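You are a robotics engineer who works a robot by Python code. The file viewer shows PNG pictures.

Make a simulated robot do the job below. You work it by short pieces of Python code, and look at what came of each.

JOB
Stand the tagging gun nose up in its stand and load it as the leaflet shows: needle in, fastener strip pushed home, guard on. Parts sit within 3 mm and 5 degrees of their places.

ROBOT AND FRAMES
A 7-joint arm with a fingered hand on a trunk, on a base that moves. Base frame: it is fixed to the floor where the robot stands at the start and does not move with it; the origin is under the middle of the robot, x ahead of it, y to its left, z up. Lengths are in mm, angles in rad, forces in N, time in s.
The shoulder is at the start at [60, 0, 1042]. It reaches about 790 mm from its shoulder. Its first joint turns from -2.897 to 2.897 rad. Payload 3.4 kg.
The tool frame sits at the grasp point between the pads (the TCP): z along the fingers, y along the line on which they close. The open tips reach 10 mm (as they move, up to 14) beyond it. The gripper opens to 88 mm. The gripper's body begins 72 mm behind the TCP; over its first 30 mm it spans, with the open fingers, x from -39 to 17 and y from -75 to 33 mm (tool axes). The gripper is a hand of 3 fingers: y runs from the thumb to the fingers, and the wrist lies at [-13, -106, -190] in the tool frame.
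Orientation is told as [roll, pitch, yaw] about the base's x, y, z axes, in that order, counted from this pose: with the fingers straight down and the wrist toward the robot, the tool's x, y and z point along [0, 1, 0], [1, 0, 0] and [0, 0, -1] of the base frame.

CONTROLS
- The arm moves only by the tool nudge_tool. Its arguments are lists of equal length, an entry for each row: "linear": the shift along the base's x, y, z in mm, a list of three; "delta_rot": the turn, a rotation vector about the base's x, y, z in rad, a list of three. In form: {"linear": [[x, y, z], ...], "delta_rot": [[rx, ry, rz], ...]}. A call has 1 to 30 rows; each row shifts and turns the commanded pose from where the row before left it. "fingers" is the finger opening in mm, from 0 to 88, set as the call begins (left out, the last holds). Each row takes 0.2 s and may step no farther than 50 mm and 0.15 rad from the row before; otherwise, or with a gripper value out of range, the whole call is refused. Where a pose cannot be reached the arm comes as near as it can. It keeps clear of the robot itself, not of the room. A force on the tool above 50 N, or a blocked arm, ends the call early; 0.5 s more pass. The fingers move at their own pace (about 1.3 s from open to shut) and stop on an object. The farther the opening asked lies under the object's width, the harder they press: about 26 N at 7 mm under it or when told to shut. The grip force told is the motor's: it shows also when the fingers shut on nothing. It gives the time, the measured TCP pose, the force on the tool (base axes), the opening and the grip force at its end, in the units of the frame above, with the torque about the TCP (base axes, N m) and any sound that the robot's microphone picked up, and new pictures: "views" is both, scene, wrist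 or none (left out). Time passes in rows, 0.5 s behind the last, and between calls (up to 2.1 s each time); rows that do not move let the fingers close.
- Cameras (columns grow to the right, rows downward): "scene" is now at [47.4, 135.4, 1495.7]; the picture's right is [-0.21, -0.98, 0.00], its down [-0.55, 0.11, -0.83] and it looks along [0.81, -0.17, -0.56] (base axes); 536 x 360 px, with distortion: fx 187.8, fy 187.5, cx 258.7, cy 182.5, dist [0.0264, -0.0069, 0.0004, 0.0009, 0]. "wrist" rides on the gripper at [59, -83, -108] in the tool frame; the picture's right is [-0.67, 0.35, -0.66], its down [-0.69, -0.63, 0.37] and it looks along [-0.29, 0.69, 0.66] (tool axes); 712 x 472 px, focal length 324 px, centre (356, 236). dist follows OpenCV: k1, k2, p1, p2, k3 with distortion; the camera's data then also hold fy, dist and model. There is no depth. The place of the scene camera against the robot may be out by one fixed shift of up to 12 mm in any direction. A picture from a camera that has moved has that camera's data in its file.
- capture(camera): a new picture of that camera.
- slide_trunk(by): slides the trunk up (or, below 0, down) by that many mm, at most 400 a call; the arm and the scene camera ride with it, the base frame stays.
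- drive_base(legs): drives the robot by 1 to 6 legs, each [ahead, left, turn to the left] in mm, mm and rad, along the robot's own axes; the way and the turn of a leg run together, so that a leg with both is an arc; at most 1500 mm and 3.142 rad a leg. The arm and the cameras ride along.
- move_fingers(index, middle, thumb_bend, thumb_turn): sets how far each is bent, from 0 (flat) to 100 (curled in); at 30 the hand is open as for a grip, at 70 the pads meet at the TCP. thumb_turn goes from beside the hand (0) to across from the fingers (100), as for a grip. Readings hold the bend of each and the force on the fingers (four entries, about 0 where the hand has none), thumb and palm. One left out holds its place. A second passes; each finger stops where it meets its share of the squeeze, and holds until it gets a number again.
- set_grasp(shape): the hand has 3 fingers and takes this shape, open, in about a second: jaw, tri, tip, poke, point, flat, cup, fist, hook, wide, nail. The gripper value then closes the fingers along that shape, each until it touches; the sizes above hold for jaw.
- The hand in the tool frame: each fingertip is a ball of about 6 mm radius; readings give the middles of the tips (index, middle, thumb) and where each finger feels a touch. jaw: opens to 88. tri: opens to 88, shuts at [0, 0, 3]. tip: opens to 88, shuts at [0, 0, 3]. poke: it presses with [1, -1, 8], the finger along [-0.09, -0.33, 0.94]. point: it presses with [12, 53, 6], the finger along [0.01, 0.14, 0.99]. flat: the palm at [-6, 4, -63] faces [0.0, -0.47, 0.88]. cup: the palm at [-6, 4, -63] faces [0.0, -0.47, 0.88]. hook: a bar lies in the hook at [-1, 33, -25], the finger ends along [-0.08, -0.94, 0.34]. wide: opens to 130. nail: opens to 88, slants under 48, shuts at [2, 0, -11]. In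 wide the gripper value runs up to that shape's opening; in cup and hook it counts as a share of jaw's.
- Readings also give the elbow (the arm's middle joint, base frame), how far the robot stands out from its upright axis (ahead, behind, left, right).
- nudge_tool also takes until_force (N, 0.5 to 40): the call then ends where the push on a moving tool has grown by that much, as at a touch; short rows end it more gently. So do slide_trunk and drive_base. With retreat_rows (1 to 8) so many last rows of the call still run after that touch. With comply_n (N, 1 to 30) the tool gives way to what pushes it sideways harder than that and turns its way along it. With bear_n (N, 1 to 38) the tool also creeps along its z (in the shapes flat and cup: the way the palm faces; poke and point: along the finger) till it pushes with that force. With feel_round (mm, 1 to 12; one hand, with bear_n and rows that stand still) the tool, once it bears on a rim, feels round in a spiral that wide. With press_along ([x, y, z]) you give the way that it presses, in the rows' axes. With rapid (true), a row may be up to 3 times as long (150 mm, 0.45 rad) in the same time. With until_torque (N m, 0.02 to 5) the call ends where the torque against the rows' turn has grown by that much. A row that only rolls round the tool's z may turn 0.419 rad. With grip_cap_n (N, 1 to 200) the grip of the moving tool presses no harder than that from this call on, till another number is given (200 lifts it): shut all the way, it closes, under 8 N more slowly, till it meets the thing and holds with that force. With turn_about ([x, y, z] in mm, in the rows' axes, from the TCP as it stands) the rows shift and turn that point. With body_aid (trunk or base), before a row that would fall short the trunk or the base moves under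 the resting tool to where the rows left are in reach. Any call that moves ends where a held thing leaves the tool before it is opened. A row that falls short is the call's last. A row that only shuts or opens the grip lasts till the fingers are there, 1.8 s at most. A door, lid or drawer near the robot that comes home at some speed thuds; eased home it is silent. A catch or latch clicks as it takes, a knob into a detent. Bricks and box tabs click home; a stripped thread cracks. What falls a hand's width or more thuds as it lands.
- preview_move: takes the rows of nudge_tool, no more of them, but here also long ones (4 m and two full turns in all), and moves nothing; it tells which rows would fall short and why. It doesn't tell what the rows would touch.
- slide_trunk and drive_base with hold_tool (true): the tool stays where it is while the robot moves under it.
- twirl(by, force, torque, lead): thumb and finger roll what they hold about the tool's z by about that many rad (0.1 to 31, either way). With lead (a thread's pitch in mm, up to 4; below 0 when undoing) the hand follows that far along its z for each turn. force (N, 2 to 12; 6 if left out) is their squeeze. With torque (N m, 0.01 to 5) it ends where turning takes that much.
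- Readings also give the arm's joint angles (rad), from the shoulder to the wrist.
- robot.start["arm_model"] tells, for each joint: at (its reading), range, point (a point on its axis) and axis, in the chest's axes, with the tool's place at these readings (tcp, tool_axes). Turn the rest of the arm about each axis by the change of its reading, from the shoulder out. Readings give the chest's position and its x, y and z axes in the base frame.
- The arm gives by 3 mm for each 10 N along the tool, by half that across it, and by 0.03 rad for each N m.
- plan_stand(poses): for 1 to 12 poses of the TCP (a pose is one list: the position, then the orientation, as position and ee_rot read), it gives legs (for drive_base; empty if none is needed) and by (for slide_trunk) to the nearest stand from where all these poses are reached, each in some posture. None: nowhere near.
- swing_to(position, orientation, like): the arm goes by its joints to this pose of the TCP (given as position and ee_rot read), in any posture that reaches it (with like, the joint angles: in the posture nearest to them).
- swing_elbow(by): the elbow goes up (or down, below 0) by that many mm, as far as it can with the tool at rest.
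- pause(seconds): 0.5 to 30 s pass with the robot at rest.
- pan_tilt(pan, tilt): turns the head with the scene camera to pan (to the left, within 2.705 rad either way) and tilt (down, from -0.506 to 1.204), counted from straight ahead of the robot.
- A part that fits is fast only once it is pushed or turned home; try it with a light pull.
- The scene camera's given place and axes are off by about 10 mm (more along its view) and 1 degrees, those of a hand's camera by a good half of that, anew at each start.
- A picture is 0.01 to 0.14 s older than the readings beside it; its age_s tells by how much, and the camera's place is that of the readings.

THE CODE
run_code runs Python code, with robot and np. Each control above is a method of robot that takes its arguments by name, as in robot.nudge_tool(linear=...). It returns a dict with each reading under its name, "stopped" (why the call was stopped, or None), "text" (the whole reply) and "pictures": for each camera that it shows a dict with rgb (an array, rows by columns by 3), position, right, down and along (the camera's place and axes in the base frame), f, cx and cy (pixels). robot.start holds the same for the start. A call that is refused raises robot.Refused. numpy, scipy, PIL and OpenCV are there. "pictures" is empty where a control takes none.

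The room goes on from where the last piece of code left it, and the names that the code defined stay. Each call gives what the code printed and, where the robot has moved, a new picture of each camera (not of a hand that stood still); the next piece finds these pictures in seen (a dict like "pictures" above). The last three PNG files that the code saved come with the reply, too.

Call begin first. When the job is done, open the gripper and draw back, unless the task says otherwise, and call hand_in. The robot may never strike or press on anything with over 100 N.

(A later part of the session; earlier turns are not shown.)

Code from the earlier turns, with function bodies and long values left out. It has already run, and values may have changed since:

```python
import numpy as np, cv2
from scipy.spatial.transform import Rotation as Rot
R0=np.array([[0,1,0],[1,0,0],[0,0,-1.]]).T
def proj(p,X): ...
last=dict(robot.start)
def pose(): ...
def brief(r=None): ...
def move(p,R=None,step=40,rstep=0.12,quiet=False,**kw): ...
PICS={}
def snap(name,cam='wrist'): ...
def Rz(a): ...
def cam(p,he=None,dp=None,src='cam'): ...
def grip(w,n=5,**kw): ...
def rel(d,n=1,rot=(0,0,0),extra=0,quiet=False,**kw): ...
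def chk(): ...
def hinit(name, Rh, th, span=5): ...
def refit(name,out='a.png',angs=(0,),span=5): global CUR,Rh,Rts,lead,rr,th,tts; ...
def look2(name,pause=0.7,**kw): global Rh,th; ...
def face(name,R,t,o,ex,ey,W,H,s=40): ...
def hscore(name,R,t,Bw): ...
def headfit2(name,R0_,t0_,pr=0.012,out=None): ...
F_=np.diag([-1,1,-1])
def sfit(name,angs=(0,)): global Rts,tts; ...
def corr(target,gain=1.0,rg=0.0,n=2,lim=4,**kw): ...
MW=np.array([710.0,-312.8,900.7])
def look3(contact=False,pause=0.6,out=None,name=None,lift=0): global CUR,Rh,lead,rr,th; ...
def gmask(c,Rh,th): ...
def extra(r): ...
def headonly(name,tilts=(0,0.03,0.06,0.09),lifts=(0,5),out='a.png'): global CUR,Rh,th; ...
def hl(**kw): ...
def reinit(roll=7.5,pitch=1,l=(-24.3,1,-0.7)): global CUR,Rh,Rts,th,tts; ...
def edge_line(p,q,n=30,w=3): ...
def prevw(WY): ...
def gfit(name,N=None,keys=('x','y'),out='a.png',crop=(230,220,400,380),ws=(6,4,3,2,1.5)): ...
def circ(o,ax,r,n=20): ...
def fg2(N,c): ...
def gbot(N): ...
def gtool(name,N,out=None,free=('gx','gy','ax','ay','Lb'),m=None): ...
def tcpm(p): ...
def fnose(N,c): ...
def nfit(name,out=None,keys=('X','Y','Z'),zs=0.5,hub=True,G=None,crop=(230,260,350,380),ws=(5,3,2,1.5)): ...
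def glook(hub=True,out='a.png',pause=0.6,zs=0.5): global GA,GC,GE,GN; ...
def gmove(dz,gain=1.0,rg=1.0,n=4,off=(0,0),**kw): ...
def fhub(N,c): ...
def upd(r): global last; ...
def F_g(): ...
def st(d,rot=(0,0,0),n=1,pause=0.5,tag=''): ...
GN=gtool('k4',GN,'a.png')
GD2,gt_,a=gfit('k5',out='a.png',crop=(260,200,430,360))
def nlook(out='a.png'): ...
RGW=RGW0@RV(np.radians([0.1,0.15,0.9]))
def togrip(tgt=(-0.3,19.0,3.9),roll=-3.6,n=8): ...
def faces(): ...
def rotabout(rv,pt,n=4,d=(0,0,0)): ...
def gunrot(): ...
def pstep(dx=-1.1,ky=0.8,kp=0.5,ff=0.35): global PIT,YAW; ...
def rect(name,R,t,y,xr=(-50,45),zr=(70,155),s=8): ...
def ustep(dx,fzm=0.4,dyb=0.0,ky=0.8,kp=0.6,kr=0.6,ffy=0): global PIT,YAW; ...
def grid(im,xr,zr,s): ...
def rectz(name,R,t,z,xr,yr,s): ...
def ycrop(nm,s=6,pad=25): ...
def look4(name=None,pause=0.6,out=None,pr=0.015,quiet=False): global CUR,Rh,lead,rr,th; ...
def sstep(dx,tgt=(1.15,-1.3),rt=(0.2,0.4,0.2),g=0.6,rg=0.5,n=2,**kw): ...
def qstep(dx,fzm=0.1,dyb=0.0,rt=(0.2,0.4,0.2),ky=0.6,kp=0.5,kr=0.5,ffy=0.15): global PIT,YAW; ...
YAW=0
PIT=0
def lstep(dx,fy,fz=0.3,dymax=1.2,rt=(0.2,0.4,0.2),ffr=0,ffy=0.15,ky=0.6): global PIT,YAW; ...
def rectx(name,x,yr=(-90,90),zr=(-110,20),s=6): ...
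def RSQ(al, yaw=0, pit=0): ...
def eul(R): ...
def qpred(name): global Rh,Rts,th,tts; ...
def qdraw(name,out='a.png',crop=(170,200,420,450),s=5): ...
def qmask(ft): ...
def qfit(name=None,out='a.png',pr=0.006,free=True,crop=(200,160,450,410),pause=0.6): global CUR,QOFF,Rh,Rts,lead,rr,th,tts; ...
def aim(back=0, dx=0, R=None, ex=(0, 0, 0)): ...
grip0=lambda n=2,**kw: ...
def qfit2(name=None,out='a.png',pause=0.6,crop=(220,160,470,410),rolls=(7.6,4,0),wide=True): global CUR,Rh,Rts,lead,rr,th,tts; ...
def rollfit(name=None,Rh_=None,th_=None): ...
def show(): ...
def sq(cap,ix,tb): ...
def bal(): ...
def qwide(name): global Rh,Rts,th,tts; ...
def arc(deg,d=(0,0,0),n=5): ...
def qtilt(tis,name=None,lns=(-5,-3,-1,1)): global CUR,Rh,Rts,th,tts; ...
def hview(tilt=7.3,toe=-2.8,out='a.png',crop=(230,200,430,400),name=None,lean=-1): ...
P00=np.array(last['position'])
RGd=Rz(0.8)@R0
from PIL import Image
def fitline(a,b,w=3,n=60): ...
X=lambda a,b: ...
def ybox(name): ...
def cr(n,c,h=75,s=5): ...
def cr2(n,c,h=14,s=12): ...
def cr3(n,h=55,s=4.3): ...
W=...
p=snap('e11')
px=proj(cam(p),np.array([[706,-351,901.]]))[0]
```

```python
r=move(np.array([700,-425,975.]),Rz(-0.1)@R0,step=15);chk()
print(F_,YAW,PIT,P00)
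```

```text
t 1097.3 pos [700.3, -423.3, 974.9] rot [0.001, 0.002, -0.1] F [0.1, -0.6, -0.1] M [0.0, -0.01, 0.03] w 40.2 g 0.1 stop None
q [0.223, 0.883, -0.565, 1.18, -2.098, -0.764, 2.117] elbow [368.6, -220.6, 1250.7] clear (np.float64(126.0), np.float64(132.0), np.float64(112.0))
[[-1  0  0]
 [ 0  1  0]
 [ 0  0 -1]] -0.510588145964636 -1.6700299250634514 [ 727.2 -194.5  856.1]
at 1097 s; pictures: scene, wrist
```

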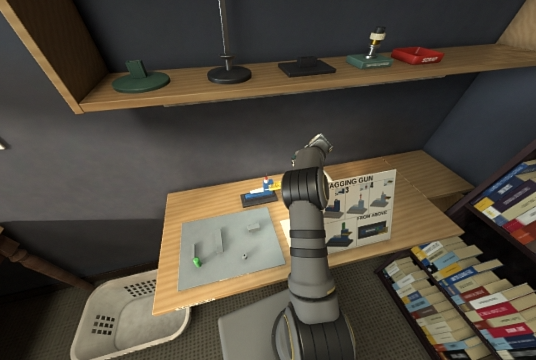

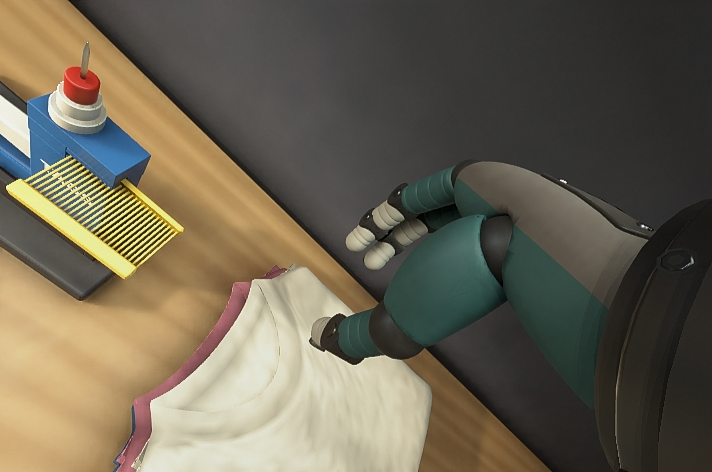

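```python
for i in list(range(100,235)):
    k='z%d'%i
    if k in PICS:
        p=PICS[k];rd=p['read'];F=np.array(rd.get('mean force',[0,0,0]))@RGW
        print(i,'%.0f'%rd['time'],'p',np.round((p['tp']-MW)@RGW,1),'r',np.round(Rot.from_matrix(RGW.T@p['tR']@(Rz(-0.1)@R0).T@RGW).as_rotvec()*57.3,1),'F',np.round(F,1),'w %.0f'%rd['opening'] if 'opening' in rd else '',np.round(rd['finger forces'])[[0,1,4]] if len(rd['finger forces'])>4 else rd['finger forces'])
print(list(rd.keys()))
```

```text
691 p [ 20.5 -15.    3.9] r [-6.1 -4.9  3.3] F [-0.2  0.   0. ]  [5. 4. 9.]
141 692 p [ 20.6 -14.7   4.4] r [-8.  -4.2  2.9] F [-0.1  0.2 -0.1]  [5. 4. 9.]
142 694 p [ 21.1 -13.5   4.4] r [-10.   -4.7   2.9] F [ 0.   0.4 -0.4]  [5. 4. 9.]
143 695 p [ 21.1 -13.5   4.3] r [-11.8  -4.3   3.1] F [ 0.5  0.7 -0.2]  [6. 4. 8.]
144 698 p [ 21.2 -14.6   3.2] r [-4.  -4.6  2.7] F [-0.1  0.3 -0.2]  [5. 4. 8.]
145 699 p [ 25.  -16.3   2.3] r [-2.9 -5.   2. ] F [-0.2  0.1  0. ]  [5. 3. 8.]
146 701 p [ 28.4 -14.2   1.6] r [-2.3 -4.6  2.1] F [ 0.1  0.  -0.2]  [5. 3. 9.]
147 702 p [ 31.3 -13.    2.6] r [-1.6 -4.4  2.1] F [ 0.2 -0.  -0.1]  [5. 3. 9.]
148 704 p [ 35.9 -14.1   2.5] r [-1.2 -4.4  2.2] F [-0.1 -0.2  0. ]  [5. 3. 9.]
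149 705 p [ 39.8 -13.9   2.5] r [-0.7 -4.6  2.2] F [-0.2 -0.1 -0.1]  [5. 3. 9.]
150 707 p [ 42.9 -14.    1.6] r [-0.5 -4.1  2. ] F [-0.1 -0.   0.1]  [5. 3. 9.]
151 708 p [ 46.3 -13.7   2.5] r [-0.5 -4.1  2.6] F [0.  0.  0.1]  [5. 4. 9.]
152 709 p [ 46.2 -13.7   2.2] r [-0.5 -4.1  2.6] F [ 0.1 -0.1 -0.2]  [5. 4. 9.]
153 710 p [ 43.9 -13.2   3.1] r [-0.5 -4.1  2.6] F [ 0.   0.1 -0. ]  [5. 4. 9.]
154 711 p [ 42.9 -14.5   3.4] r [-0.4 -3.7  2.1] F [ 0.3 -0.4  0.1]  [5. 4. 9.]
155 713 p [ 42.4 -13.3   2.5] r [-1.  -3.7  2.1] F [ 0.   0.4 -0.2]  [5. 4. 9.]
156 714 p [ 42.  -15.2   1.9] r [-0.8 -3.7  2.1] F [-0.2 -0.3 -0.1]  [5. 4. 9.]
157 715 p [ 39.2 -12.4   1.3] r [-1.  -3.7  2.1] F [-0.1 -0.1 -0.2]  [5. 4. 9.]
158 717 p [ 34.3 -14.1   2.7] r [-0.8 -3.2  2.1] F [-0.   0.1 -0.2]  [5. 4. 9.]
159 718 p [ 31.4 -12.9   1.8] r [-0.8 -3.2  2.1] F [ 0.  -0.1 -0.2]  [5. 4. 9.]
160 720 p [ 28.7 -14.1   2.5] r [-0.8 -3.2  2.1] F [-0.3 -0.1 -0.3]  [5. 4. 9.]
161 722 p [ 24.8 -12.    1.7] r [-0.8 -3.2  2.1] F [ 0.1 -0.   0.1]  [5. 4. 9.]
162 723 p [ 20.8 -13.7   1.9] r [-0.8 -3.2  2.1] F [-0.3  0.1  0. ]  [5. 4. 9.]
163 725 p [ 20.8 -13.6   1.9] r [-0.8 -3.2  2.1] F [-0.1 -0.2 -0. ]  [10.  8. 17.]
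164 726 p [ 20.9 -12.7   2.6] r [-1.4 -3.6  2.1] F [ 0.1 -0.1  0.1]  [10.  8. 19.]
165 728 p [ 21.  -12.8   1.6] r [-1.4 -3.6  2.1] F [0.1 0.5 0. ]  [10.  9. 18.]
166 730 p [ 18.7 -13.5   1.2] r [-1.4 -3.6  2.1] F [ 0.  -0.2 -0.1]  [10.  8. 18.]
167 731 p [ 19.2 -13.4   2.4] r [-1.4 -3.6  2.1] F [0.2 0.  0.3]  [10.  8. 18.]
168 733 p [ 17.5 -12.8   2.4] r [-2.3 -3.7  2.8] F [2.1 0.1 0.2]  [10.  8. 18.]
169 734 p [ 17.2 -12.4   2.1] r [-1.7 -4.8  2.7] F [2.4 0.2 1. ]  [10.  8. 18.]
170 735 p [ 16.3 -15.4   2.5] r [-1.9 -5.1  2.6] F [ 2.7 -0.2  0.6]  [10.  8. 18.]
171 737 p [ 16.  -15.1   2.1] r [-1.7 -5.3  2.4] F [3.7 0.1 1.1]  [10.  8. 18.]
172 738 p [ 15.7 -14.9   2.1] r [-1.7 -5.2  2.4] F [ 5.1 -0.1  1.6]  [10.  8. 18.]
173 740 p [ 15.9 -15.3   2.3] r [-1.6 -5.2  2. ] F [ 3.3 -0.2  1.3]  [10.  8. 18.]
174 741 p [ 15.9 -14.2   2.2] r [-2.  -5.2  1.6] F [ 3.8 -0.4  1.1]  [10.  8. 18.]
175 742 p [ 17.7 -13.4   2.1] r [-2.  -5.   1.5] F [ 1.5 -0.3  0.6]  [10.  8. 18.]
176 744 p [ 16.8 -14.1   5.4] r [-2.2 -5.7  1.5] F [ 1.   0.2 -0. ]  [10.  8. 18.]
177 745 p [ 18.  -14.    3.7] r [-2.2 -5.8  1. ] F [-0.5 -0.  -0.6]  [10.  8. 18.]
178 747 p [ 20.6 -14.8   3.1] r [-1.9 -4.2  0.1] F [-0.3 -0.  -0.6]  [ 8.  7. 15.]
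179 748 p [ 23.4 -13.6   1.7] r [-1.7 -3.7  0.7] F [-0.1 -0.2  0. ]  [ 8.  6. 14.]
180 750 p [ 26.2 -13.6   1.9] r [-1.6 -3.6  1.1] F [-0.2  0.1 -0.2]  [ 8.  6. 14.]
181 758 p [ 24.9 -14.4  -1.5] r [-1.6 -3.6  1.1] F [0.4 0.2 3.2]  [ 8.  6. 14.]
182 759 p [ 25.  -14.4  -1.5] r [-1.6 -3.6  1.1] F [0.5 0.3 3.2]  [ 9.  6. 14.]
183 761 p [ 24.8 -13.9  -0.3] r [-1.5 -3.6  1.1] F [ 2.1 -0.4  4.7]  [ 9.  6. 15.]
184 763 p [ 24.3 -13.8  -0.4] r [-1.5 -3.7  1. ] F [ 3.6 -0.5  4.9]  [ 9.  6. 15.]
185 764 p [ 25.4 -13.3  -0.8] r [-1.5 -3.7  1. ] F [ 4.3 -0.2  3.7]  [ 9.  6. 15.]
186 766 p [ 24.  -15.3  -0.4] r [-1.7 -3.8  1. ] F [ 5.6 -0.5  3.7]  [ 8.  6. 14.]
187 768 p [ 22.  -13.5  -0.5] r [-1.6 -3.8  0.8] F [ 4.7 -0.3  3.7]  [ 8.  6. 14.]
188 769 p [ 21.9 -13.3  -0.7] r [-1.6 -3.8  0.8] F [ 4.8 -0.8  4.6]  [ 8.  6. 15.]
189 776 p [ 22.5 -12.9  -0.1] r [-1.6 -3.7  1.1] F [ 0.4 -0.2  0.1]  [ 8.  6. 14.]
190 777 p [ 20.2 -13.    0.2] r [-1.5 -4.7  1.8] F [0.1 0.4 0.4]  [ 8.  6. 14.]
191 779 p [ 20.3 -13.3   1. ] r [-1.8 -5.7  2.2] F [ 0.2 -0.8 -0.2]  [ 8.  6. 14.]
192 780 p [ 19.3 -14.8   1.9] r [-1.9 -5.7  1.2] F [-0.1  0.   0.3]  [ 8.  6. 14.]
193 782 p [ 17.7 -15.6   1.1] r [-2.5 -6.2  0.2] F [0.3 0.3 0.3]  [ 8.  6. 14.]
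194 784 p [ 17.7 -15.7   1.1] r [-2.5 -6.1  0.2] F [0.8 0.2 0.3]  [4. 2. 6.]
195 786 p [ 18.4 -15.8   1. ] r [-2.5 -6.1  0.2] F [-0.2 -0.   0.2]  [2. 1. 3.]
196 788 p [ 18.4 -15.5   2.2] r [-2.5 -6.2  0.2] F [ 0.1 -0.4  0.1]  [0. 0. 0.]
197 793 p [ 21.3 -18.1   0.1] r [ 4.3 -0.6 -0.4] F [0.  0.1 0.1]  [0. 0. 0.]
198 795 p [ 21.9 -15.3   0.7] r [ 4.3 -0.6 -0.4] F [-0.1 -0.1 -0.1]  [0. 0. 0.]
199 798 p [ 21.9 -15.3   0.7] r [ 4.3 -0.6 -0.4] F [ 0.2 -0.3  0.1]  [2. 3. 6.]
200 800 p [ 21.3 -15.7   3.1] r [-3.2 -0.5 -0.4] F [-0.1  0.  -0.1]  [2. 3. 6.]
201 802 p [ 21.3 -15.6   3. ] r [-3.2 -0.5 -0.4] F [-0.1  0.5 -0.3]  [ 5.  6. 11.]
202 803 p [ 21.4 -15.7   3.1] r [-3.2 -0.5 -0.4] F [ 0.  -0.6  0.2]  [10. 11. 20.]
203 805 p [ 21.3 -16.2   3.7] r [-2.7 -0.7 -0.3] F [ 0.3  0.1 -0.3]  [ 9. 11. 20.]
204 806 p [ 21.2 -14.9   1.8] r [-2.3 -0.8 -0.3] F [0.5 0.1 0.1]  [10. 11. 20.]
205 807 p [ 20.9 -14.4   3. ] r [-2.7 -1.3  0.2] F [ 1.4  0.2 -0.1]  [10. 11. 21.]
206 809 p [ 20.6 -13.6   3. ] r [-2.5 -1.9 -0.4] F [ 0.9 -0.   0.1]  [ 9. 11. 21.]
207 810 p [ 19.9 -12.4   2.8] r [-2.8 -2.1 -0.8] F [ 1.3 -0.3  0. ]  [ 9. 11. 21.]
208 812 p [ 20.6 -11.4   2.8] r [-3.9 -2.5 -0.8] F [ 0.8 -0.4  0.2]  [ 9. 11. 21.]
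209 813 p [ 20.4 -10.5   3. ] r [-4.  -2.4 -0.2] F [ 0.8 -0.9  1.1]  [ 9. 10. 21.]
210 814 p [21.5 -9.7  3.1] r [-4.9 -2.1  0.3] F [ 2.4 -0.8  1.1]  [10. 11. 22.]
211 816 p [21.5 -8.6  4. ] r [-5.6 -2.5  0.2] F [ 0.9 -1.7 -0.2]  [ 9. 11. 22.]
212 817 p [20.7 -8.   4.4] r [-5.6 -2.5  0.2] F [ 1.6 -2.8  0.3]  [ 9. 11. 23.]
213 818 p [20.6 -8.7  3.3] r [-6.  -2.  -0.3] F [ 3.4 -2.2 -0.2]  [ 9. 11. 22.]
214 819 p [20.3 -8.6  3.3] r [-6.  -2.  -0.3] F [ 5.1 -2.5  0.3]  [ 9. 11. 23.]
215 821 p [20.1 -8.9  4.4] r [-6.  -2.  -0.9] F [ 6.3 -2.4  0.8]  [ 9. 11. 23.]
216 823 p [17.8 -8.1  5.1] r [-5.9 -2.  -0.9] F [ 7.3 -2.4  1.9]  [ 9. 11. 23.]
217 824 p [18.9 -9.3  6.2] r [-6.2 -2.  -0.6] F [ 7.7 -1.2  2.6]  [10. 11. 22.]
218 826 p [18.1 -8.3  6. ] r [-6.5 -2.3 -0.7] F [ 8.9 -2.   3.6]  [10. 11. 23.]
219 827 p [17.9 -9.4  7.4] r [-6.5 -2.3 -0.7] F [ 8.4 -1.8  3. ]  [10. 10. 22.]
220 828 p [18.5 -9.8  7.9] r [-6.8 -2.3 -0.2] F [ 6.3 -1.6  2.7]  [10. 10. 22.]
221 829 p [19.2 -9.4  6.4] r [-6.7 -2.9  0.8] F [ 3.7 -0.1  1.3]  [10. 11. 21.]
222 831 p [ 19.1 -11.8   6.5] r [-6.4 -2.8  1.2] F [ 2.6 -0.1  1. ]  [10. 11. 21.]
223 832 p [ 19.5 -12.3   5.5] r [-5.4 -3.3  1.2] F [1.8 0.1 1. ]  [10. 12. 21.]
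224 833 p [ 20.1 -10.    4.8] r [-4.2 -3.2  0.5] F [ 1.6 -0.4  0.3]  [ 9. 12. 21.]
225 835 p [20.6 -9.5  4.4] r [-3.  -2.7 -0.8] F [ 1.  -0.1  0.3]  [10. 10. 21.]
226 836 p [ 19.3 -12.2   4.5] r [-3.6 -2.7 -0.5] F [ 0.  -0.3  0.2]  [10. 10. 21.]
227 837 p [ 20.4 -13.    3.9] r [-3.6 -2.7 -0.6] F [ 0.7 -0.3  0.2]  [10. 10. 21.]
228 839 p [ 20.9 -14.    3.5] r [-2.6 -2.9 -0.7] F [ 0.8  0.  -0.1]  [10. 11. 21.]
229 841 p [ 20.7 -14.9   4. ] r [-2.4 -1.7 -1.6] F [ 0.4 -0.4 -0.3]  [4. 4. 8.]
230 843 p [ 20.4 -15.    4.2] r [-2.6 -0.8 -1.9] F [ 0.8 -0.4 -0.2]  [4. 4. 8.]
231 844 p [ 19.8 -14.8   2.9] r [-2.9  0.4 -2.1] F [ 0.9  0.1 -0.2]  [4. 5. 8.]
232 845 p [ 19.9 -14.9   2.5] r [-3.   0.4 -2.4] F [ 0.7  0.2 -0.3]  [3. 5. 8.]
233 847 p [ 19.8 -14.9   2.6] r [-2.9  0.4 -2.5] F [ 1.3  0.  -0.2]  [1. 2. 3.]
234 850 p [ 19.8 -15.1   2.4] r [-2.9  0.3 -2.5] F [ 0.1  0.2 -0.3]  [0. 0. 0.]
['stopped', 'time', 'position', 'ee_rot', 'ft_force', 'mean force', 'moment', 'gripper_width', 'grip_force', 'shape', 'bend', 'finger forces', 'fingertips', 'joint angles', 'elbow', 'trunk travel left (down, up)', 'robot x, y, heading', 'stands out', 'chest position', 'chest axes', 'head pan, tilt']
at 1097 s; pictures: none, as the robot has not moved
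```

```python
for i in list(range(1,141)):
    k='z%d'%i
    if k in PICS:
        p=PICS[k];rd=p['read'];F=np.array(rd.get('mean force',[0,0,0]))@RGW
        if F[0]>3 or 100<=i<=108: print(i,'%.0f'%rd['time'],'p',np.round((p['tp']-MW)@RGW,1),'r',np.round(Rot.from_matrix(RGW.T@p['tR']@(Rz(-0.1)@R0).T@RGW).as_rotvec()*57.3,1),'F',np.round(F,1),'M',np.round(np.array(rd['moment'])@RGW,2),np.round(rd['finger forces'])[[0,1,4]])
```

```text
59 401 p [ 19.5 -16.3   0.4] r [-1.2 -0.7  0. ] F [ 4.  -0.4  0.9] M [ 0.02  0.02 -0.05] [ 6.  6. 12.]
60 402 p [ 18.  -16.3   0.5] r [-1.2 -0.7  0. ] F [ 4.5 -0.   1. ] M [-0.01 -0.   -0.03] [ 6.  6. 12.]
61 404 p [ 19.2 -14.7   0.6] r [-1.1 -0.9 -0.1] F [ 5.9 -0.6  1.5] M [ 0.   -0.03  0.  ] [ 6.  6. 12.]
81 449 p [ 20.6 -14.3  -0.3] r [ 1.2 -0.8 -0.2] F [3.1 0.4 1.6] M [ 0.05 -0.01 -0.05] [11. 10. 20.]
82 450 p [ 20.3 -16.    0.3] r [ 1.3 -1.  -0.2] F [5.5 0.5 2.2] M [ 0.04  0.01 -0.06] [12.  9. 20.]
83 451 p [ 20.1 -15.4   0.3] r [ 1.3 -1.  -0.2] F [6.2 0.4 2.4] M [ 0.03  0.01 -0.04] [12.  9. 20.]
84 452 p [ 20.2 -15.8  -2.1] r [ 1.3 -1.1 -0.2] F [7.  0.2 2.5] M [ 0.04  0.01 -0.01] [12.  9. 21.]
85 453 p [ 17.8 -15.1  -2. ] r [ 1.4 -1.2 -0.4] F [7.9 0.1 3.9] M [ 0.04 -0.04 -0.05] [12.  9. 21.]
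86 454 p [ 18.  -14.9  -1.3] r [ 1.4 -1.1 -0.5] F [ 9.2 -0.1  4.6] M [ 0.03  0.02 -0.13] [12.  9. 21.]
87 454 p [ 17.9 -14.9  -1.3] r [ 1.4 -1.1 -0.5] F [ 9.3 -0.2  4.1] M [ 0.08 -0.   -0.05] [12.  9. 21.]
88 456 p [ 17.2 -16.4  -1.2] r [ 1.4 -1.1 -0.6] F [11.7  0.2  4.2] M [ 0.09  0.03 -0.08] [12.  9. 20.]
89 456 p [ 16.7 -16.   -0.9] r [ 1.4 -1.2 -0.6] F [12.1 -0.   4.7] M [ 0.03 -0.04 -0.17] [12.  9. 21.]
90 457 p [ 17.9 -15.6  -1.6] r [ 1.4 -1.3 -0.6] F [12.9  0.6  5.5] M [ 0.05 -0.05 -0.14] [12.  9. 21.]
91 460 p [ 17.7 -15.9  -1.6] r [ 1.1 -0.9 -0.2] F [3.7 0.3 1.3] M [ 0.05  0.03 -0.05] [12.  9. 20.]
100 632 p [ 22.9 -16.9  23.9] r [ 2.1 -0.5 -0.1] F [ 0.3 -0.1  0.1] M [-0.01  0.01 -0.02] [0. 0. 0.]
101 635 p [ 19.8 -13.3  -0.2] r [ 4.6 -0.5 -0.3] F [-0.2 -0.  -0.3] M [ 0.01 -0.02  0.03] [0. 0. 0.]
102 636 p [ 19.8 -13.3  -0.2] r [ 4.6 -0.5 -0.3] F [ 0.2 -0.1 -0.1] M [-0.02 -0.    0.02] [0. 0. 0.]
103 638 p [ 21.3 -16.4   1.7] r [ 4.6 -0.5 -0.3] F [-0.1 -0.1 -0.2] M [-0.01 -0.02 -0.03] [0. 0. 0.]
104 641 p [ 21.2 -16.3   1.7] r [ 4.6 -0.5 -0.3] F [0.3 0.  0.4] M [-0.    0.04  0.02] [4. 3. 7.]
105 643 p [ 21.1 -14.8   2.2] r [-0.3 -0.3 -0.2] F [ 0.   0.  -0.1] M [-0.03 -0.03  0.  ] [3. 3. 7.]
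106 645 p [ 21.2 -14.8   2.3] r [-0.3 -0.3 -0.2] F [ 0.1  0.1 -0.1] M [ 0.02 -0.03 -0.01] [10.  9. 18.]
107 646 p [ 21.2 -14.8   1.9] r [-0.3 -0.3  0.2] F [0.3 0.2 0.3] M [ 0.01 -0.01 -0.01] [10.  8. 19.]
108 647 p [ 20.7 -15.2   1.6] r [-0.2 -0.3  0.1] F [2.7 0.  0.8] M [ 0.   -0.01 -0.03] [10.  8. 19.]
109 649 p [ 19.7 -15.8   1.4] r [-0.2 -0.5  0.4] F [4.  0.3 0.9] M [-0.02  0.01 -0.08] [10.  8. 19.]
110 650 p [ 19.6 -15.7   1. ] r [-0.1 -0.6  0.7] F [ 4.2 -0.4  2.2] M [ 0.03  0.04 -0.08] [10.  9. 19.]
111 652 p [ 19.7 -14.6   1.5] r [-0.  -1.1  0.9] F [ 5.4 -0.1  1.9] M [ 0.04 -0.03 -0.1 ] [10.  9. 19.]
112 653 p [ 19.6 -14.9   1.4] r [ 0.  -1.1  0.8] F [ 6.2 -0.1  2.3] M [ 0.04 -0.04 -0.1 ] [10.  9. 19.]
113 654 p [ 19.2 -15.    1.7] r [ 0.  -1.9  0.9] F [ 7.2 -0.1  2.7] M [ 0.02  0.02 -0.1 ] [10.  9. 19.]
114 655 p [ 18.7 -14.7   0.3] r [-0.2 -1.9  0.9] F [9.3 0.8 3.4] M [ 0.04 -0.03 -0.16] [11.  9. 19.]
115 656 p [ 18.3 -14.1   0.4] r [ 0.  -2.7  1.6] F [10.5 -0.4  4.3] M [ 0.03 -0.01 -0.13] [11.  9. 20.]
116 658 p [ 17.2 -14.8   1.6] r [-0.2 -3.3  1.9] F [10.9  0.3  5.1] M [ 0.04 -0.04 -0.19] [11.  9. 20.]
117 659 p [ 17.  -14.7   0.6] r [-0.1 -3.6  3.1] F [12.6  0.2  5.4] M [ 0.02 -0.01 -0.22] [12.  9. 21.]
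118 660 p [ 16.9 -14.3   0.4] r [ 0.  -4.4  3.4] F [12.7 -0.6  5.4] M [-0.    0.01 -0.19] [12.  9. 20.]
119 662 p [ 15.  -14.8   0.2] r [-0.1 -4.6  4.1] F [13.3 -0.4  5.4] M [ 0.03 -0.03 -0.2 ] [12.  8. 21.]
120 663 p [ 14.7 -14.8   0.1] r [-0.1 -4.6  4.1] F [13.  -0.1  5.7] M [ 0.04 -0.04 -0.19] [15. 11. 26.]
121 664 p [ 14.9 -14.2  -0.2] r [-0.1 -4.8  4.8] F [14.   0.2  6.1] M [ 0.01 -0.03 -0.26] [16. 11. 26.]
122 666 p [ 16.  -15.3   1.8] r [ 0.  -4.6  5.3] F [14.7  0.   6.2] M [ 0.03  0.02 -0.27] [16. 11. 26.]
123 667 p [ 15.6 -15.    1.3] r [ 0.  -4.6  5.3] F [16.5  0.   7. ] M [ 0.02 -0.   -0.35] [16. 11. 25.]
124 669 p [ 15.6 -15.2   1.7] r [-1.  -4.6  5.4] F [14.4  0.6  5.9] M [ 0.05 -0.01 -0.27] [17. 11. 25.]
125 670 p [ 15.8 -15.2   2.2] r [-1.4 -4.6  5.6] F [11.3  1.1  5. ] M [ 0.09 -0.   -0.26] [16. 11. 25.]
126 671 p [ 15.4 -14.3   2.5] r [-2.  -4.6  5.9] F [10.   0.4  4.3] M [ 0.1  -0.01 -0.26] [16. 11. 25.]
127 673 p [ 15.5 -12.8   3.2] r [-1.9 -4.2  5.3] F [9.6 1.2 3.7] M [ 0.08  0.02 -0.21] [16. 11. 25.]
128 674 p [ 15.5 -13.1   2.2] r [-1.6 -4.7  4.4] F [6.2 0.2 2.4] M [ 0.   -0.01 -0.16] [15. 11. 25.]
129 676 p [ 15.3 -13.2   2.4] r [-1.5 -5.   3. ] F [ 6.3 -0.2  2.2] M [-0.01 -0.02 -0.08] [14. 11. 25.]
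130 677 p [ 16.2 -13.3   2.2] r [-1.9 -4.9  2.5] F [ 3.9 -0.4  1.3] M [-0.05 -0.04 -0.01] [14. 10. 25.]
131 678 p [ 16.3 -13.1   2.5] r [-2.2 -4.9  2.8] F [ 3.2 -0.7  0.9] M [ 0.03  0.05 -0.05] [14. 10. 25.]
at 1097 s; pictures: none, as the robot has not moved
```

```python
for w,y in [((700,-420,1015),-0.1),((695,-330,1015),-0.1),((680,-200,1015),0),((570,-20,985),0.5),((490.8,79.3,905),0.8)]:
    r=move(np.array(w,float),Rz(y)@R0,step=25,rstep=0.06);chk()
    if r['stopped']: break
r=move(np.array([490.2,80.2,868.]),RGd,step=12)
upd(robot.pause(seconds=0.6));snap('g22');N,o,a=gfit('g22',GD2,out=None)
```

```text
t 1098.2 pos [700.8, -420.8, 1014.3] rot [0.001, 0.0, -0.1] F [1.1, 0.2, -0.3] M [0.03, 0.02, -0.02] w 40.2 g 0.1 stop None
q [0.194, 0.836, -0.62, 1.145, -2.145, -0.84, 2.194] elbow [363.5, -219.5, 1259.4] clear (np.float64(158.0), np.float64(155.0), np.float64(125.0))
t 1099.6 pos [693.5, -329.9, 1015.6] rot [-0.002, -0.005, -0.09] F [0.0, -0.6, -0.9] M [-0.02, 0.0, 0.02] w 40.2 g 0.0 stop None
q [-0.061, 0.641, -0.632, 1.464, -2.213, -0.66, 2.255] elbow [339.1, -166.6, 1298.0] clear (np.float64(158.0), np.float64(142.0), np.float64(114.0))
t 1101.3 pos [680.5, -200.0, 1015.8] rot [-0.004, -0.001, -0.006] F [0.5, 0.2, -0.6] M [0.0, 0.01, 0.02] w 40.2 g 0.0 stop None
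q [-0.433, 0.497, -0.7, 1.698, -2.32, -0.51, 2.423] elbow [302.2, -117.3, 1325.2] clear (np.float64(169.0), np.float64(148.0), np.float64(174.0))
t 1103.6 pos [570.3, -20.1, 984.4] rot [0.001, 0.0, 0.505] F [0.0, -0.2, 0.0] M [-0.01, -0.02, 0.0] w 40.2 g 0.0 stop None
q [-0.621, 0.185, -0.421, 2.133, -2.271, -0.316, 2.101] elbow [235.5, -120.6, 1356.2] clear (np.float64(234.0), np.float64(229.0), np.float64(281.0))
t 1105.8 pos [490.6, 80.1, 905.0] rot [0.0, 0.002, 0.796] F [0.2, 0.1, 0.0] M [0.0, -0.02, -0.02] w 40.2 g 0.1 stop None
q [-0.604, 0.319, -0.086, 2.274, -1.18, -0.202, 0.965] elbow [254.4, -96.1, 1340.3] clear (np.float64(297.0), np.float64(297.0), np.float64(352.0))
t 1107.1 pos [489.7, 79.7, 869.4] rot [0.0, 0.005, 0.797] F [0.3, 1.1, 0.0] M [0.0, 0.04, 0.0] w 40.2 g 0.1 stop None
n 82 mad 0.13 {'x': (490.022, 0.141), 'y': (81.052, 0.078)}
guard in tool [0.73 0.47 3.  ] tool [490.22  80.21 868.72] [489.8  79.8 869.3]
at 1108 s; pictures: scene, wrist
```

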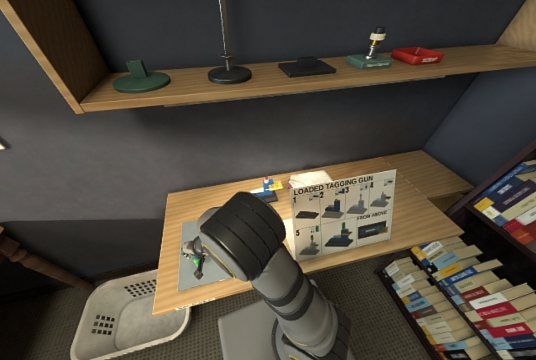

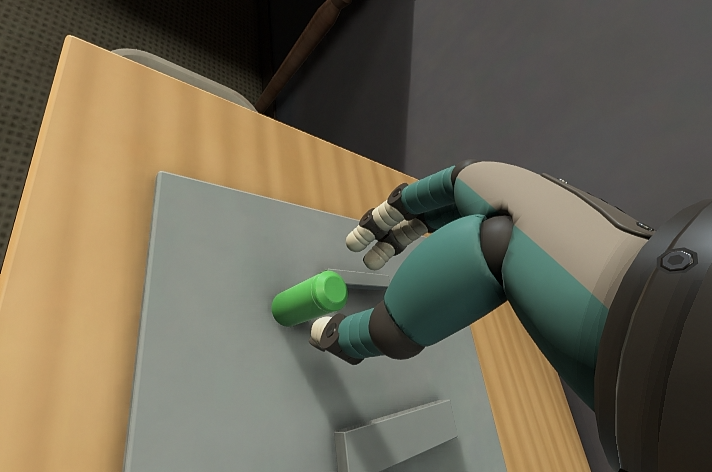

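```python
R1=pose()[1];d=R1@np.array([o[0]-0,o[1]-0.7,0]);d[2]=844.9-pose()[0][2]
rel(d,n=6,until_force=2.5)
upd(robot.pause(seconds=0.6));snap('g23');N,o,a=gfit('g23',N,out='a.png',crop=(260,210,420,360));print(last['fingertips'],last['shape'])
```

```text
t 1109.5 pos [488.4, 80.4, 843.6] rot [0.0, 0.003, 0.797] F [-0.1, -0.2, 0.6] M [0.0, 0.01, 0.01] w 40.2 g 0.1 stop None
n 66 mad 0.08 {'x': (490.306, 0.135), 'y': (81.821, 0.081)}
guard in tool [-1.16  2.75  2.99] tool [487.56  80.67 845.65] [488.3  80.3 843.5]
[[7.0, 26.2, 3.1], [-6.5, 26.7, 3.1], [0.1, -27.0, 2.4]] tri
at 1110 s; pictures: scene, wrist, a.png
```

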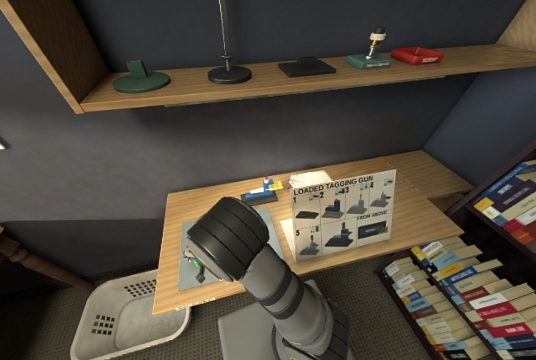

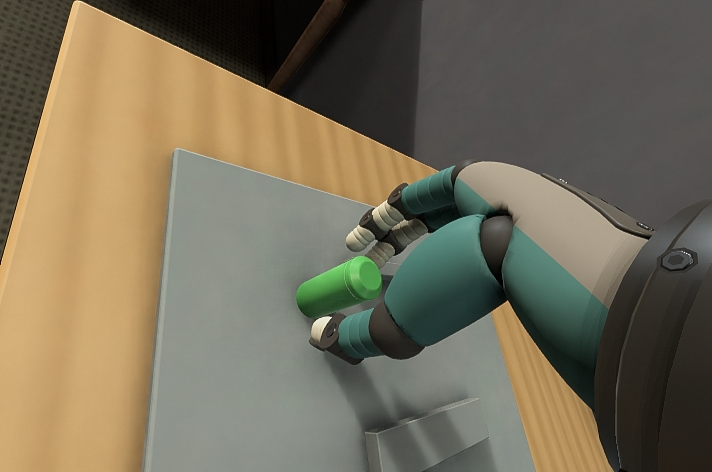

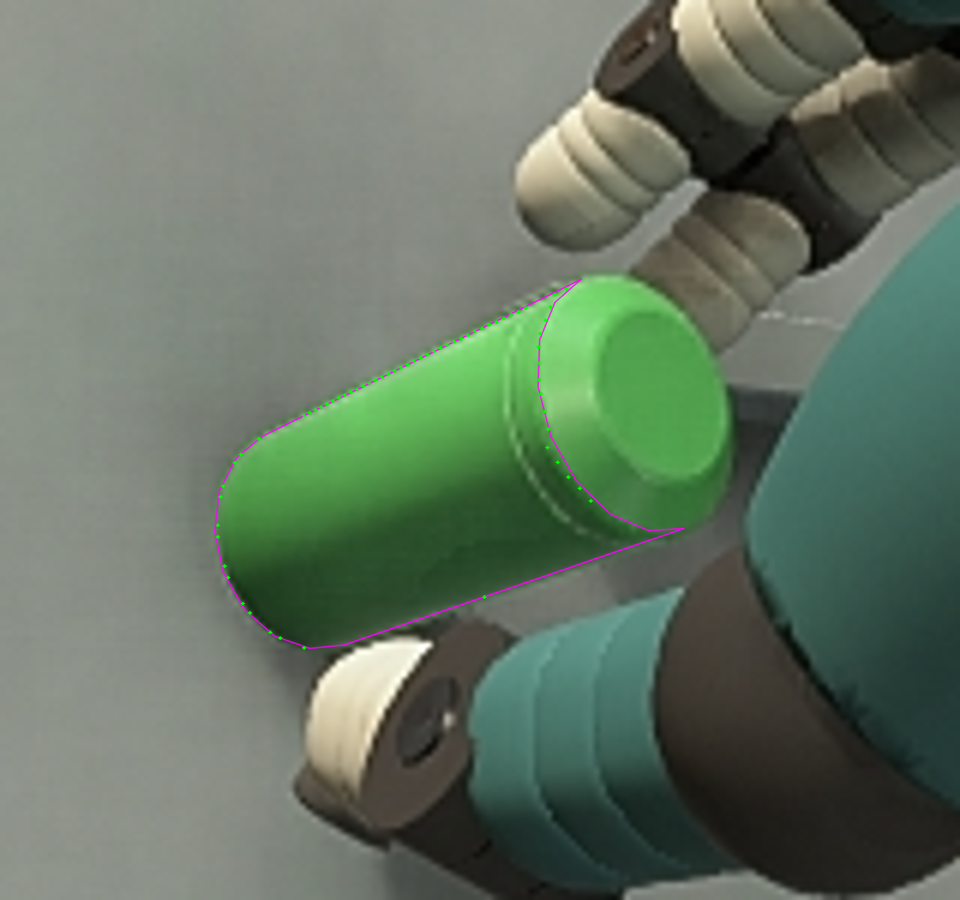

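```python
R1=pose()[1];d=R1@np.array([-0.6,1.4,0]);d[2]=0.3
rel(d,n=2)
upd(robot.pause(seconds=0.6));snap('g24');N,o,a=gfit('g24',N,out=None)
if abs(o[0])<1.3 and abs(o[1]-0.7)<1.3:
    grip(6,10,grip_cap_n=6);brief();print(last['finger forces'],last['fingertips'])
    grip(6,4,grip_cap_n=9);upd(robot.pause(seconds=0.6));print(last['finger forces'],last['mean force'])
    snap('g25');GN=gtool('g25',GN,out='a.png')
```

```text
t 1110.8 pos [490.5, 80.9, 843.8] rot [0.0, 0.005, 0.797] F [0.8, -0.1, 0.2] M [0.02, 0.02, 0.01] w 40.2 g 0.0 stop None
n 65 mad 0.10 {'x': (489.912, 0.161), 'y': (80.406, 0.088)}
guard in tool [-0.07 -0.34  3.  ] tool [490.11  80.7  843.98] [490.7  80.9 843.9]
t 1114.2 pos [490.7, 80.9, 843.9] rot [0.0, 0.003, 0.797] F [0.1, 0.0, 0.3] M [0.02, 0.02, 0.01] w 15.5 g 6.0 stop None
[3.0, 2.8, 0.0, 0.0, 5.3, 0.0] [[6.9, 12.1, 3.5], [-7.4, 12.1, 3.0], [0.0, -15.2, 1.5]]
[4.3, 4.7, 0.0, 0.0, 7.9, 0.1] [-0.3, -0.06, -0.14]
g25 n 71 grip -0.63 0.46 Lb 34.52 tilt deg 0.84 -1.17 bottom [-0.13 -0.24 37.51]
at 1116 s; pictures: scene, wrist, a.png
```

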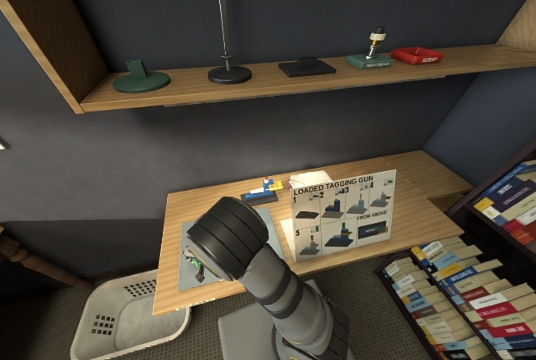

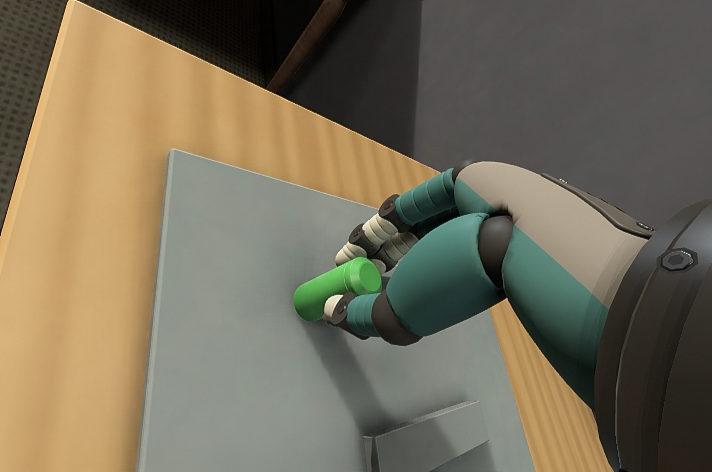

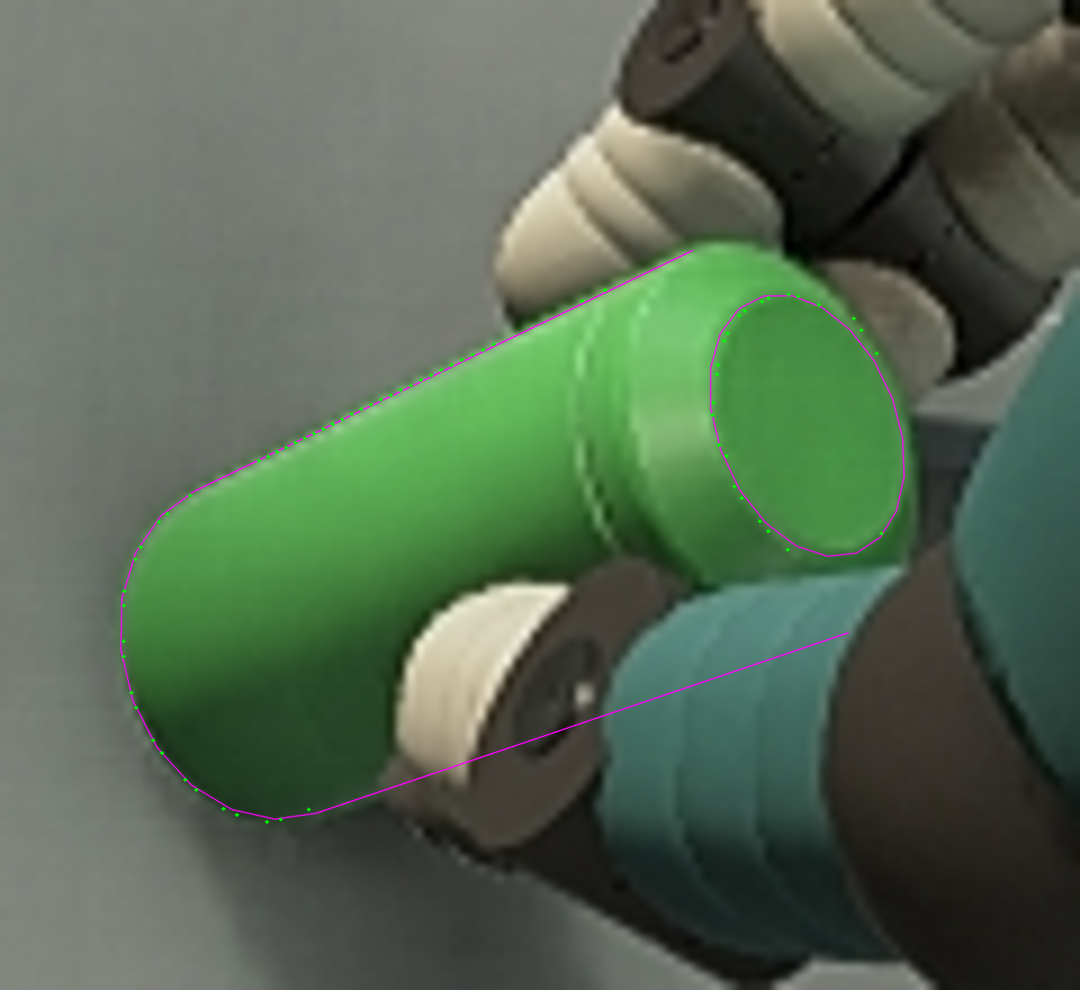

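```python
r=move(np.array([490.7,80.9,905.]),RGd,step=10)
upd(robot.pause(seconds=0.5));snap('g26');GN=gtool('g26',GN)
for w,y in [((570,-20,990),0.5),((680,-200,1022),0),((716.5,-281.4,1018),-0.1)]:
    r=move(np.array(w,float),Rz(y)@R0,step=22,rstep=0.06);chk()
    if r['stopped']: break
h=glook(hub=True)
```

```text
t 1117.8 pos [491.2, 80.4, 905.1] rot [0.005, -0.003, 0.804] F [-0.2, 1.2, -1.0] M [-0.03, 0.01, -0.01] w 14.1 g 9.3 stop None
g26 n 71 grip -0.56 0.47 Lb 34.60 tilt deg -0.59 -0.33 bottom [-0.92  0.27 37.6 ]
t 1120.5 pos [569.3, -20.1, 990.7] rot [0.0, -0.001, 0.501] F [-0.2, -0.1, -0.3] M [0.0, -0.03, -0.04] w 13.4 g 8.7 stop None
q [-0.559, 0.171, -0.346, 2.126, -2.347, -0.311, 2.175] elbow [231.5, -124.9, 1356.9] clear (np.float64(238.0), np.float64(233.0), np.float64(285.0))
t 1123.0 pos [683.1, -199.9, 1021.4] rot [0.003, 0.001, 0.002] F [-0.8, -1.3, -0.4] M [0.02, -0.01, -0.04] w 13.4 g 9.1 stop None
q [-0.384, 0.475, -0.642, 1.682, -2.386, -0.518, 2.464] elbow [301.6, -122.3, 1324.4] clear (np.float64(173.0), np.float64(152.0), np.float64(176.0))
t 1124.7 pos [718.0, -282.0, 1016.1] rot [-0.001, -0.001, -0.107] F [-0.4, -0.6, 0.7] M [-0.01, -0.02, 0.0] w 13.4 g 8.5 stop None
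q [-0.166, 0.66, -0.625, 1.428, -2.321, -0.618, 2.457] elbow [342.8, -147.8, 1294.0] clear (np.float64(166.0), np.float64(156.0), np.float64(151.0))
h32 bottom_t [-1.14  0.47 37.49] Lb 34.50 nose_t [ 1.18  2.71 85.53] | offset xy [2.48 2.11] height 48.04 tilt [0.72 0.88] F [0.32, 0.1, 0.2] tcp [ 716.99 -282.46 1016.57]
at 1125 s; pictures: scene, wrist, a.png
```

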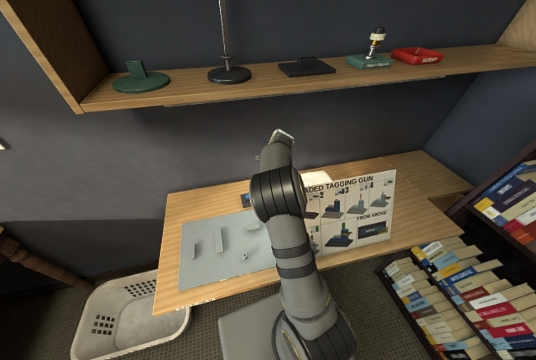

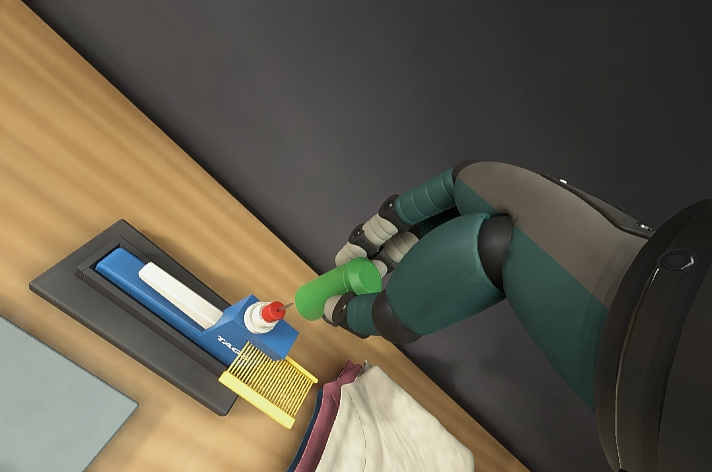

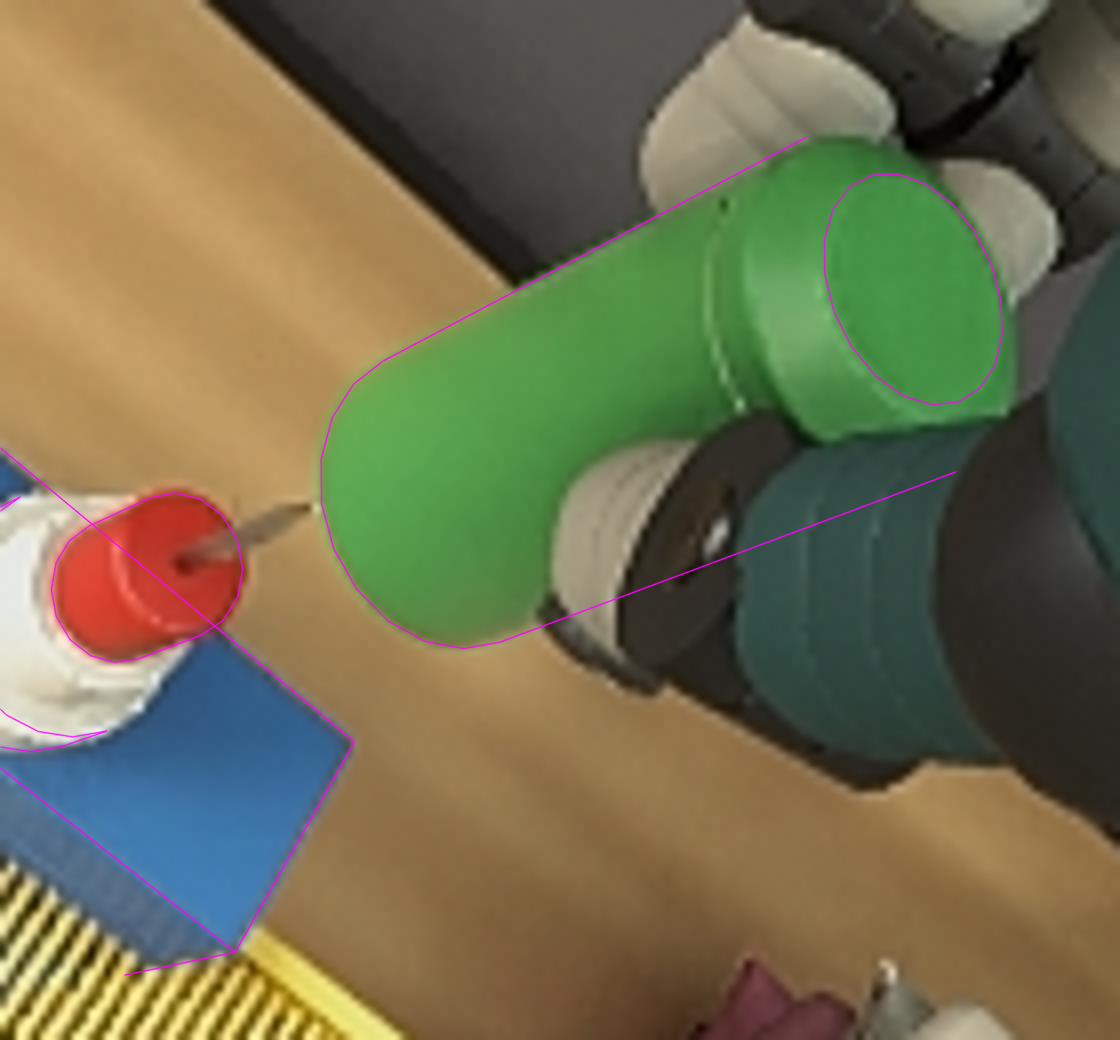

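```python
gmove(-10,gain=0.9,rg=0.7);h=glook(out=None)
gmove(-11,gain=0.8,rg=0.7,until_force=2);h=glook(out=None)
gmove(-(h-18.5),gain=0.8,rg=0.6,until_force=2);h=glook()
```

```text
h33 bottom_t [ 0.63 -0.58 37.25] Lb 34.31 nose_t [-1.48  0.79 76.41] | offset xy [ 1.16 -1.95] height 39.18 tilt [ 2.78 -2.66] F [0.54, 0.08, 0.07] tcp [ 719.39 -279.12 1007.75]
h34 bottom_t [ 0.73 -0.33 37.54] Lb 34.58 nose_t [ 1.35 -1.21 64.76] | offset xy [0.2  0.13] height 27.25 tilt [ 0.18 -0.55] F [-0.42, -0.17, -0.44] tcp [ 717.92 -280.04  995.78]
h35 bottom_t [ 0.71 -0.49 37.52] Lb 34.57 nose_t [ 1.25 -1.37 54.91] | offset xy [-0.04  0.19] height 17.42 tilt [-0.1  -0.34] F [0.39, -0.33, 0.11] tcp [ 717.7  -280.65  985.96]
at 1131 s; pictures: scene, wrist, a.png
```

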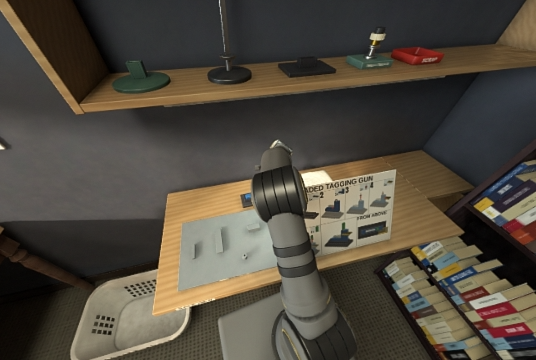

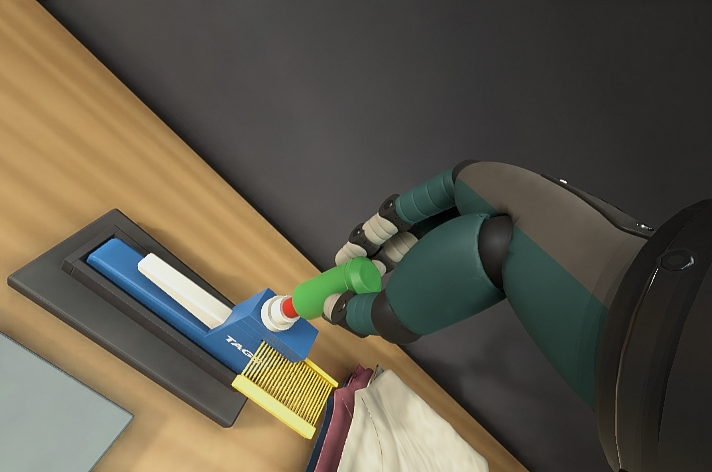

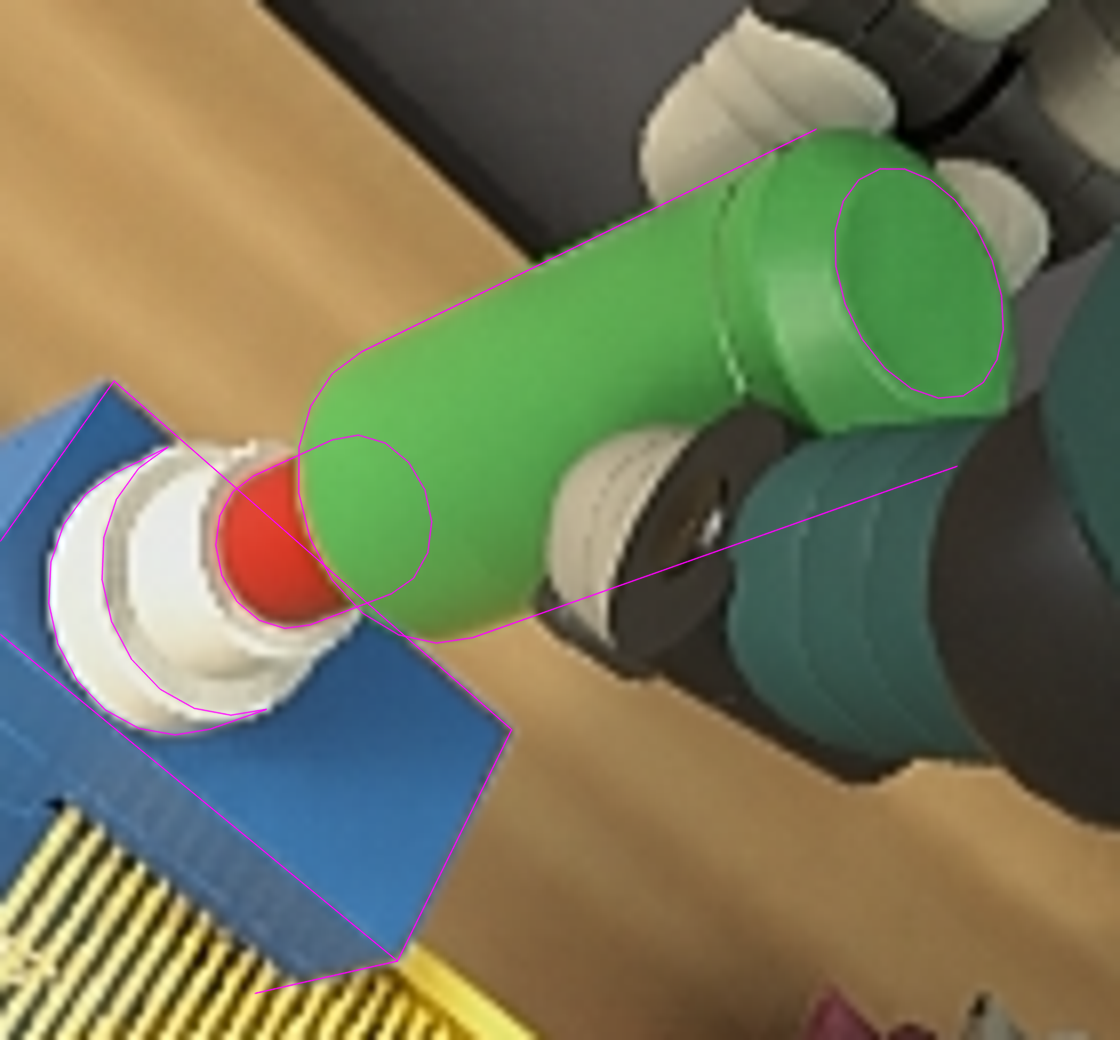

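```python
gmove(-8,gain=0.8,rg=0.5,until_force=2);h=glook(out=None,hub=False)
gmove(-(h-3.0),gain=0.8,rg=0.5,until_force=2);h=glook(hub=False)
```

```text
h36 bottom_t [ 0.6  -0.56 37.45] Lb 34.49 nose_t [ 1.43 -0.15 47.4 ] | offset xy [0.9  0.44] height 9.95 tilt [-0.03  0.09] F [0.16, -0.01, 0.19] tcp [ 717.36 -279.93  978.45]
h37 bottom_t [ 0.58 -0.51 37.44] Lb 34.48 nose_t [ 0.7  -1.47 41.32] | offset xy [-0.79  0.09] height 3.92 tilt [-0.1   0.08] F [0.24, -0.06, 0.01] tcp [ 719.25 -280.16  972.46]
at 1135 s; pictures: scene, wrist, a.png
```

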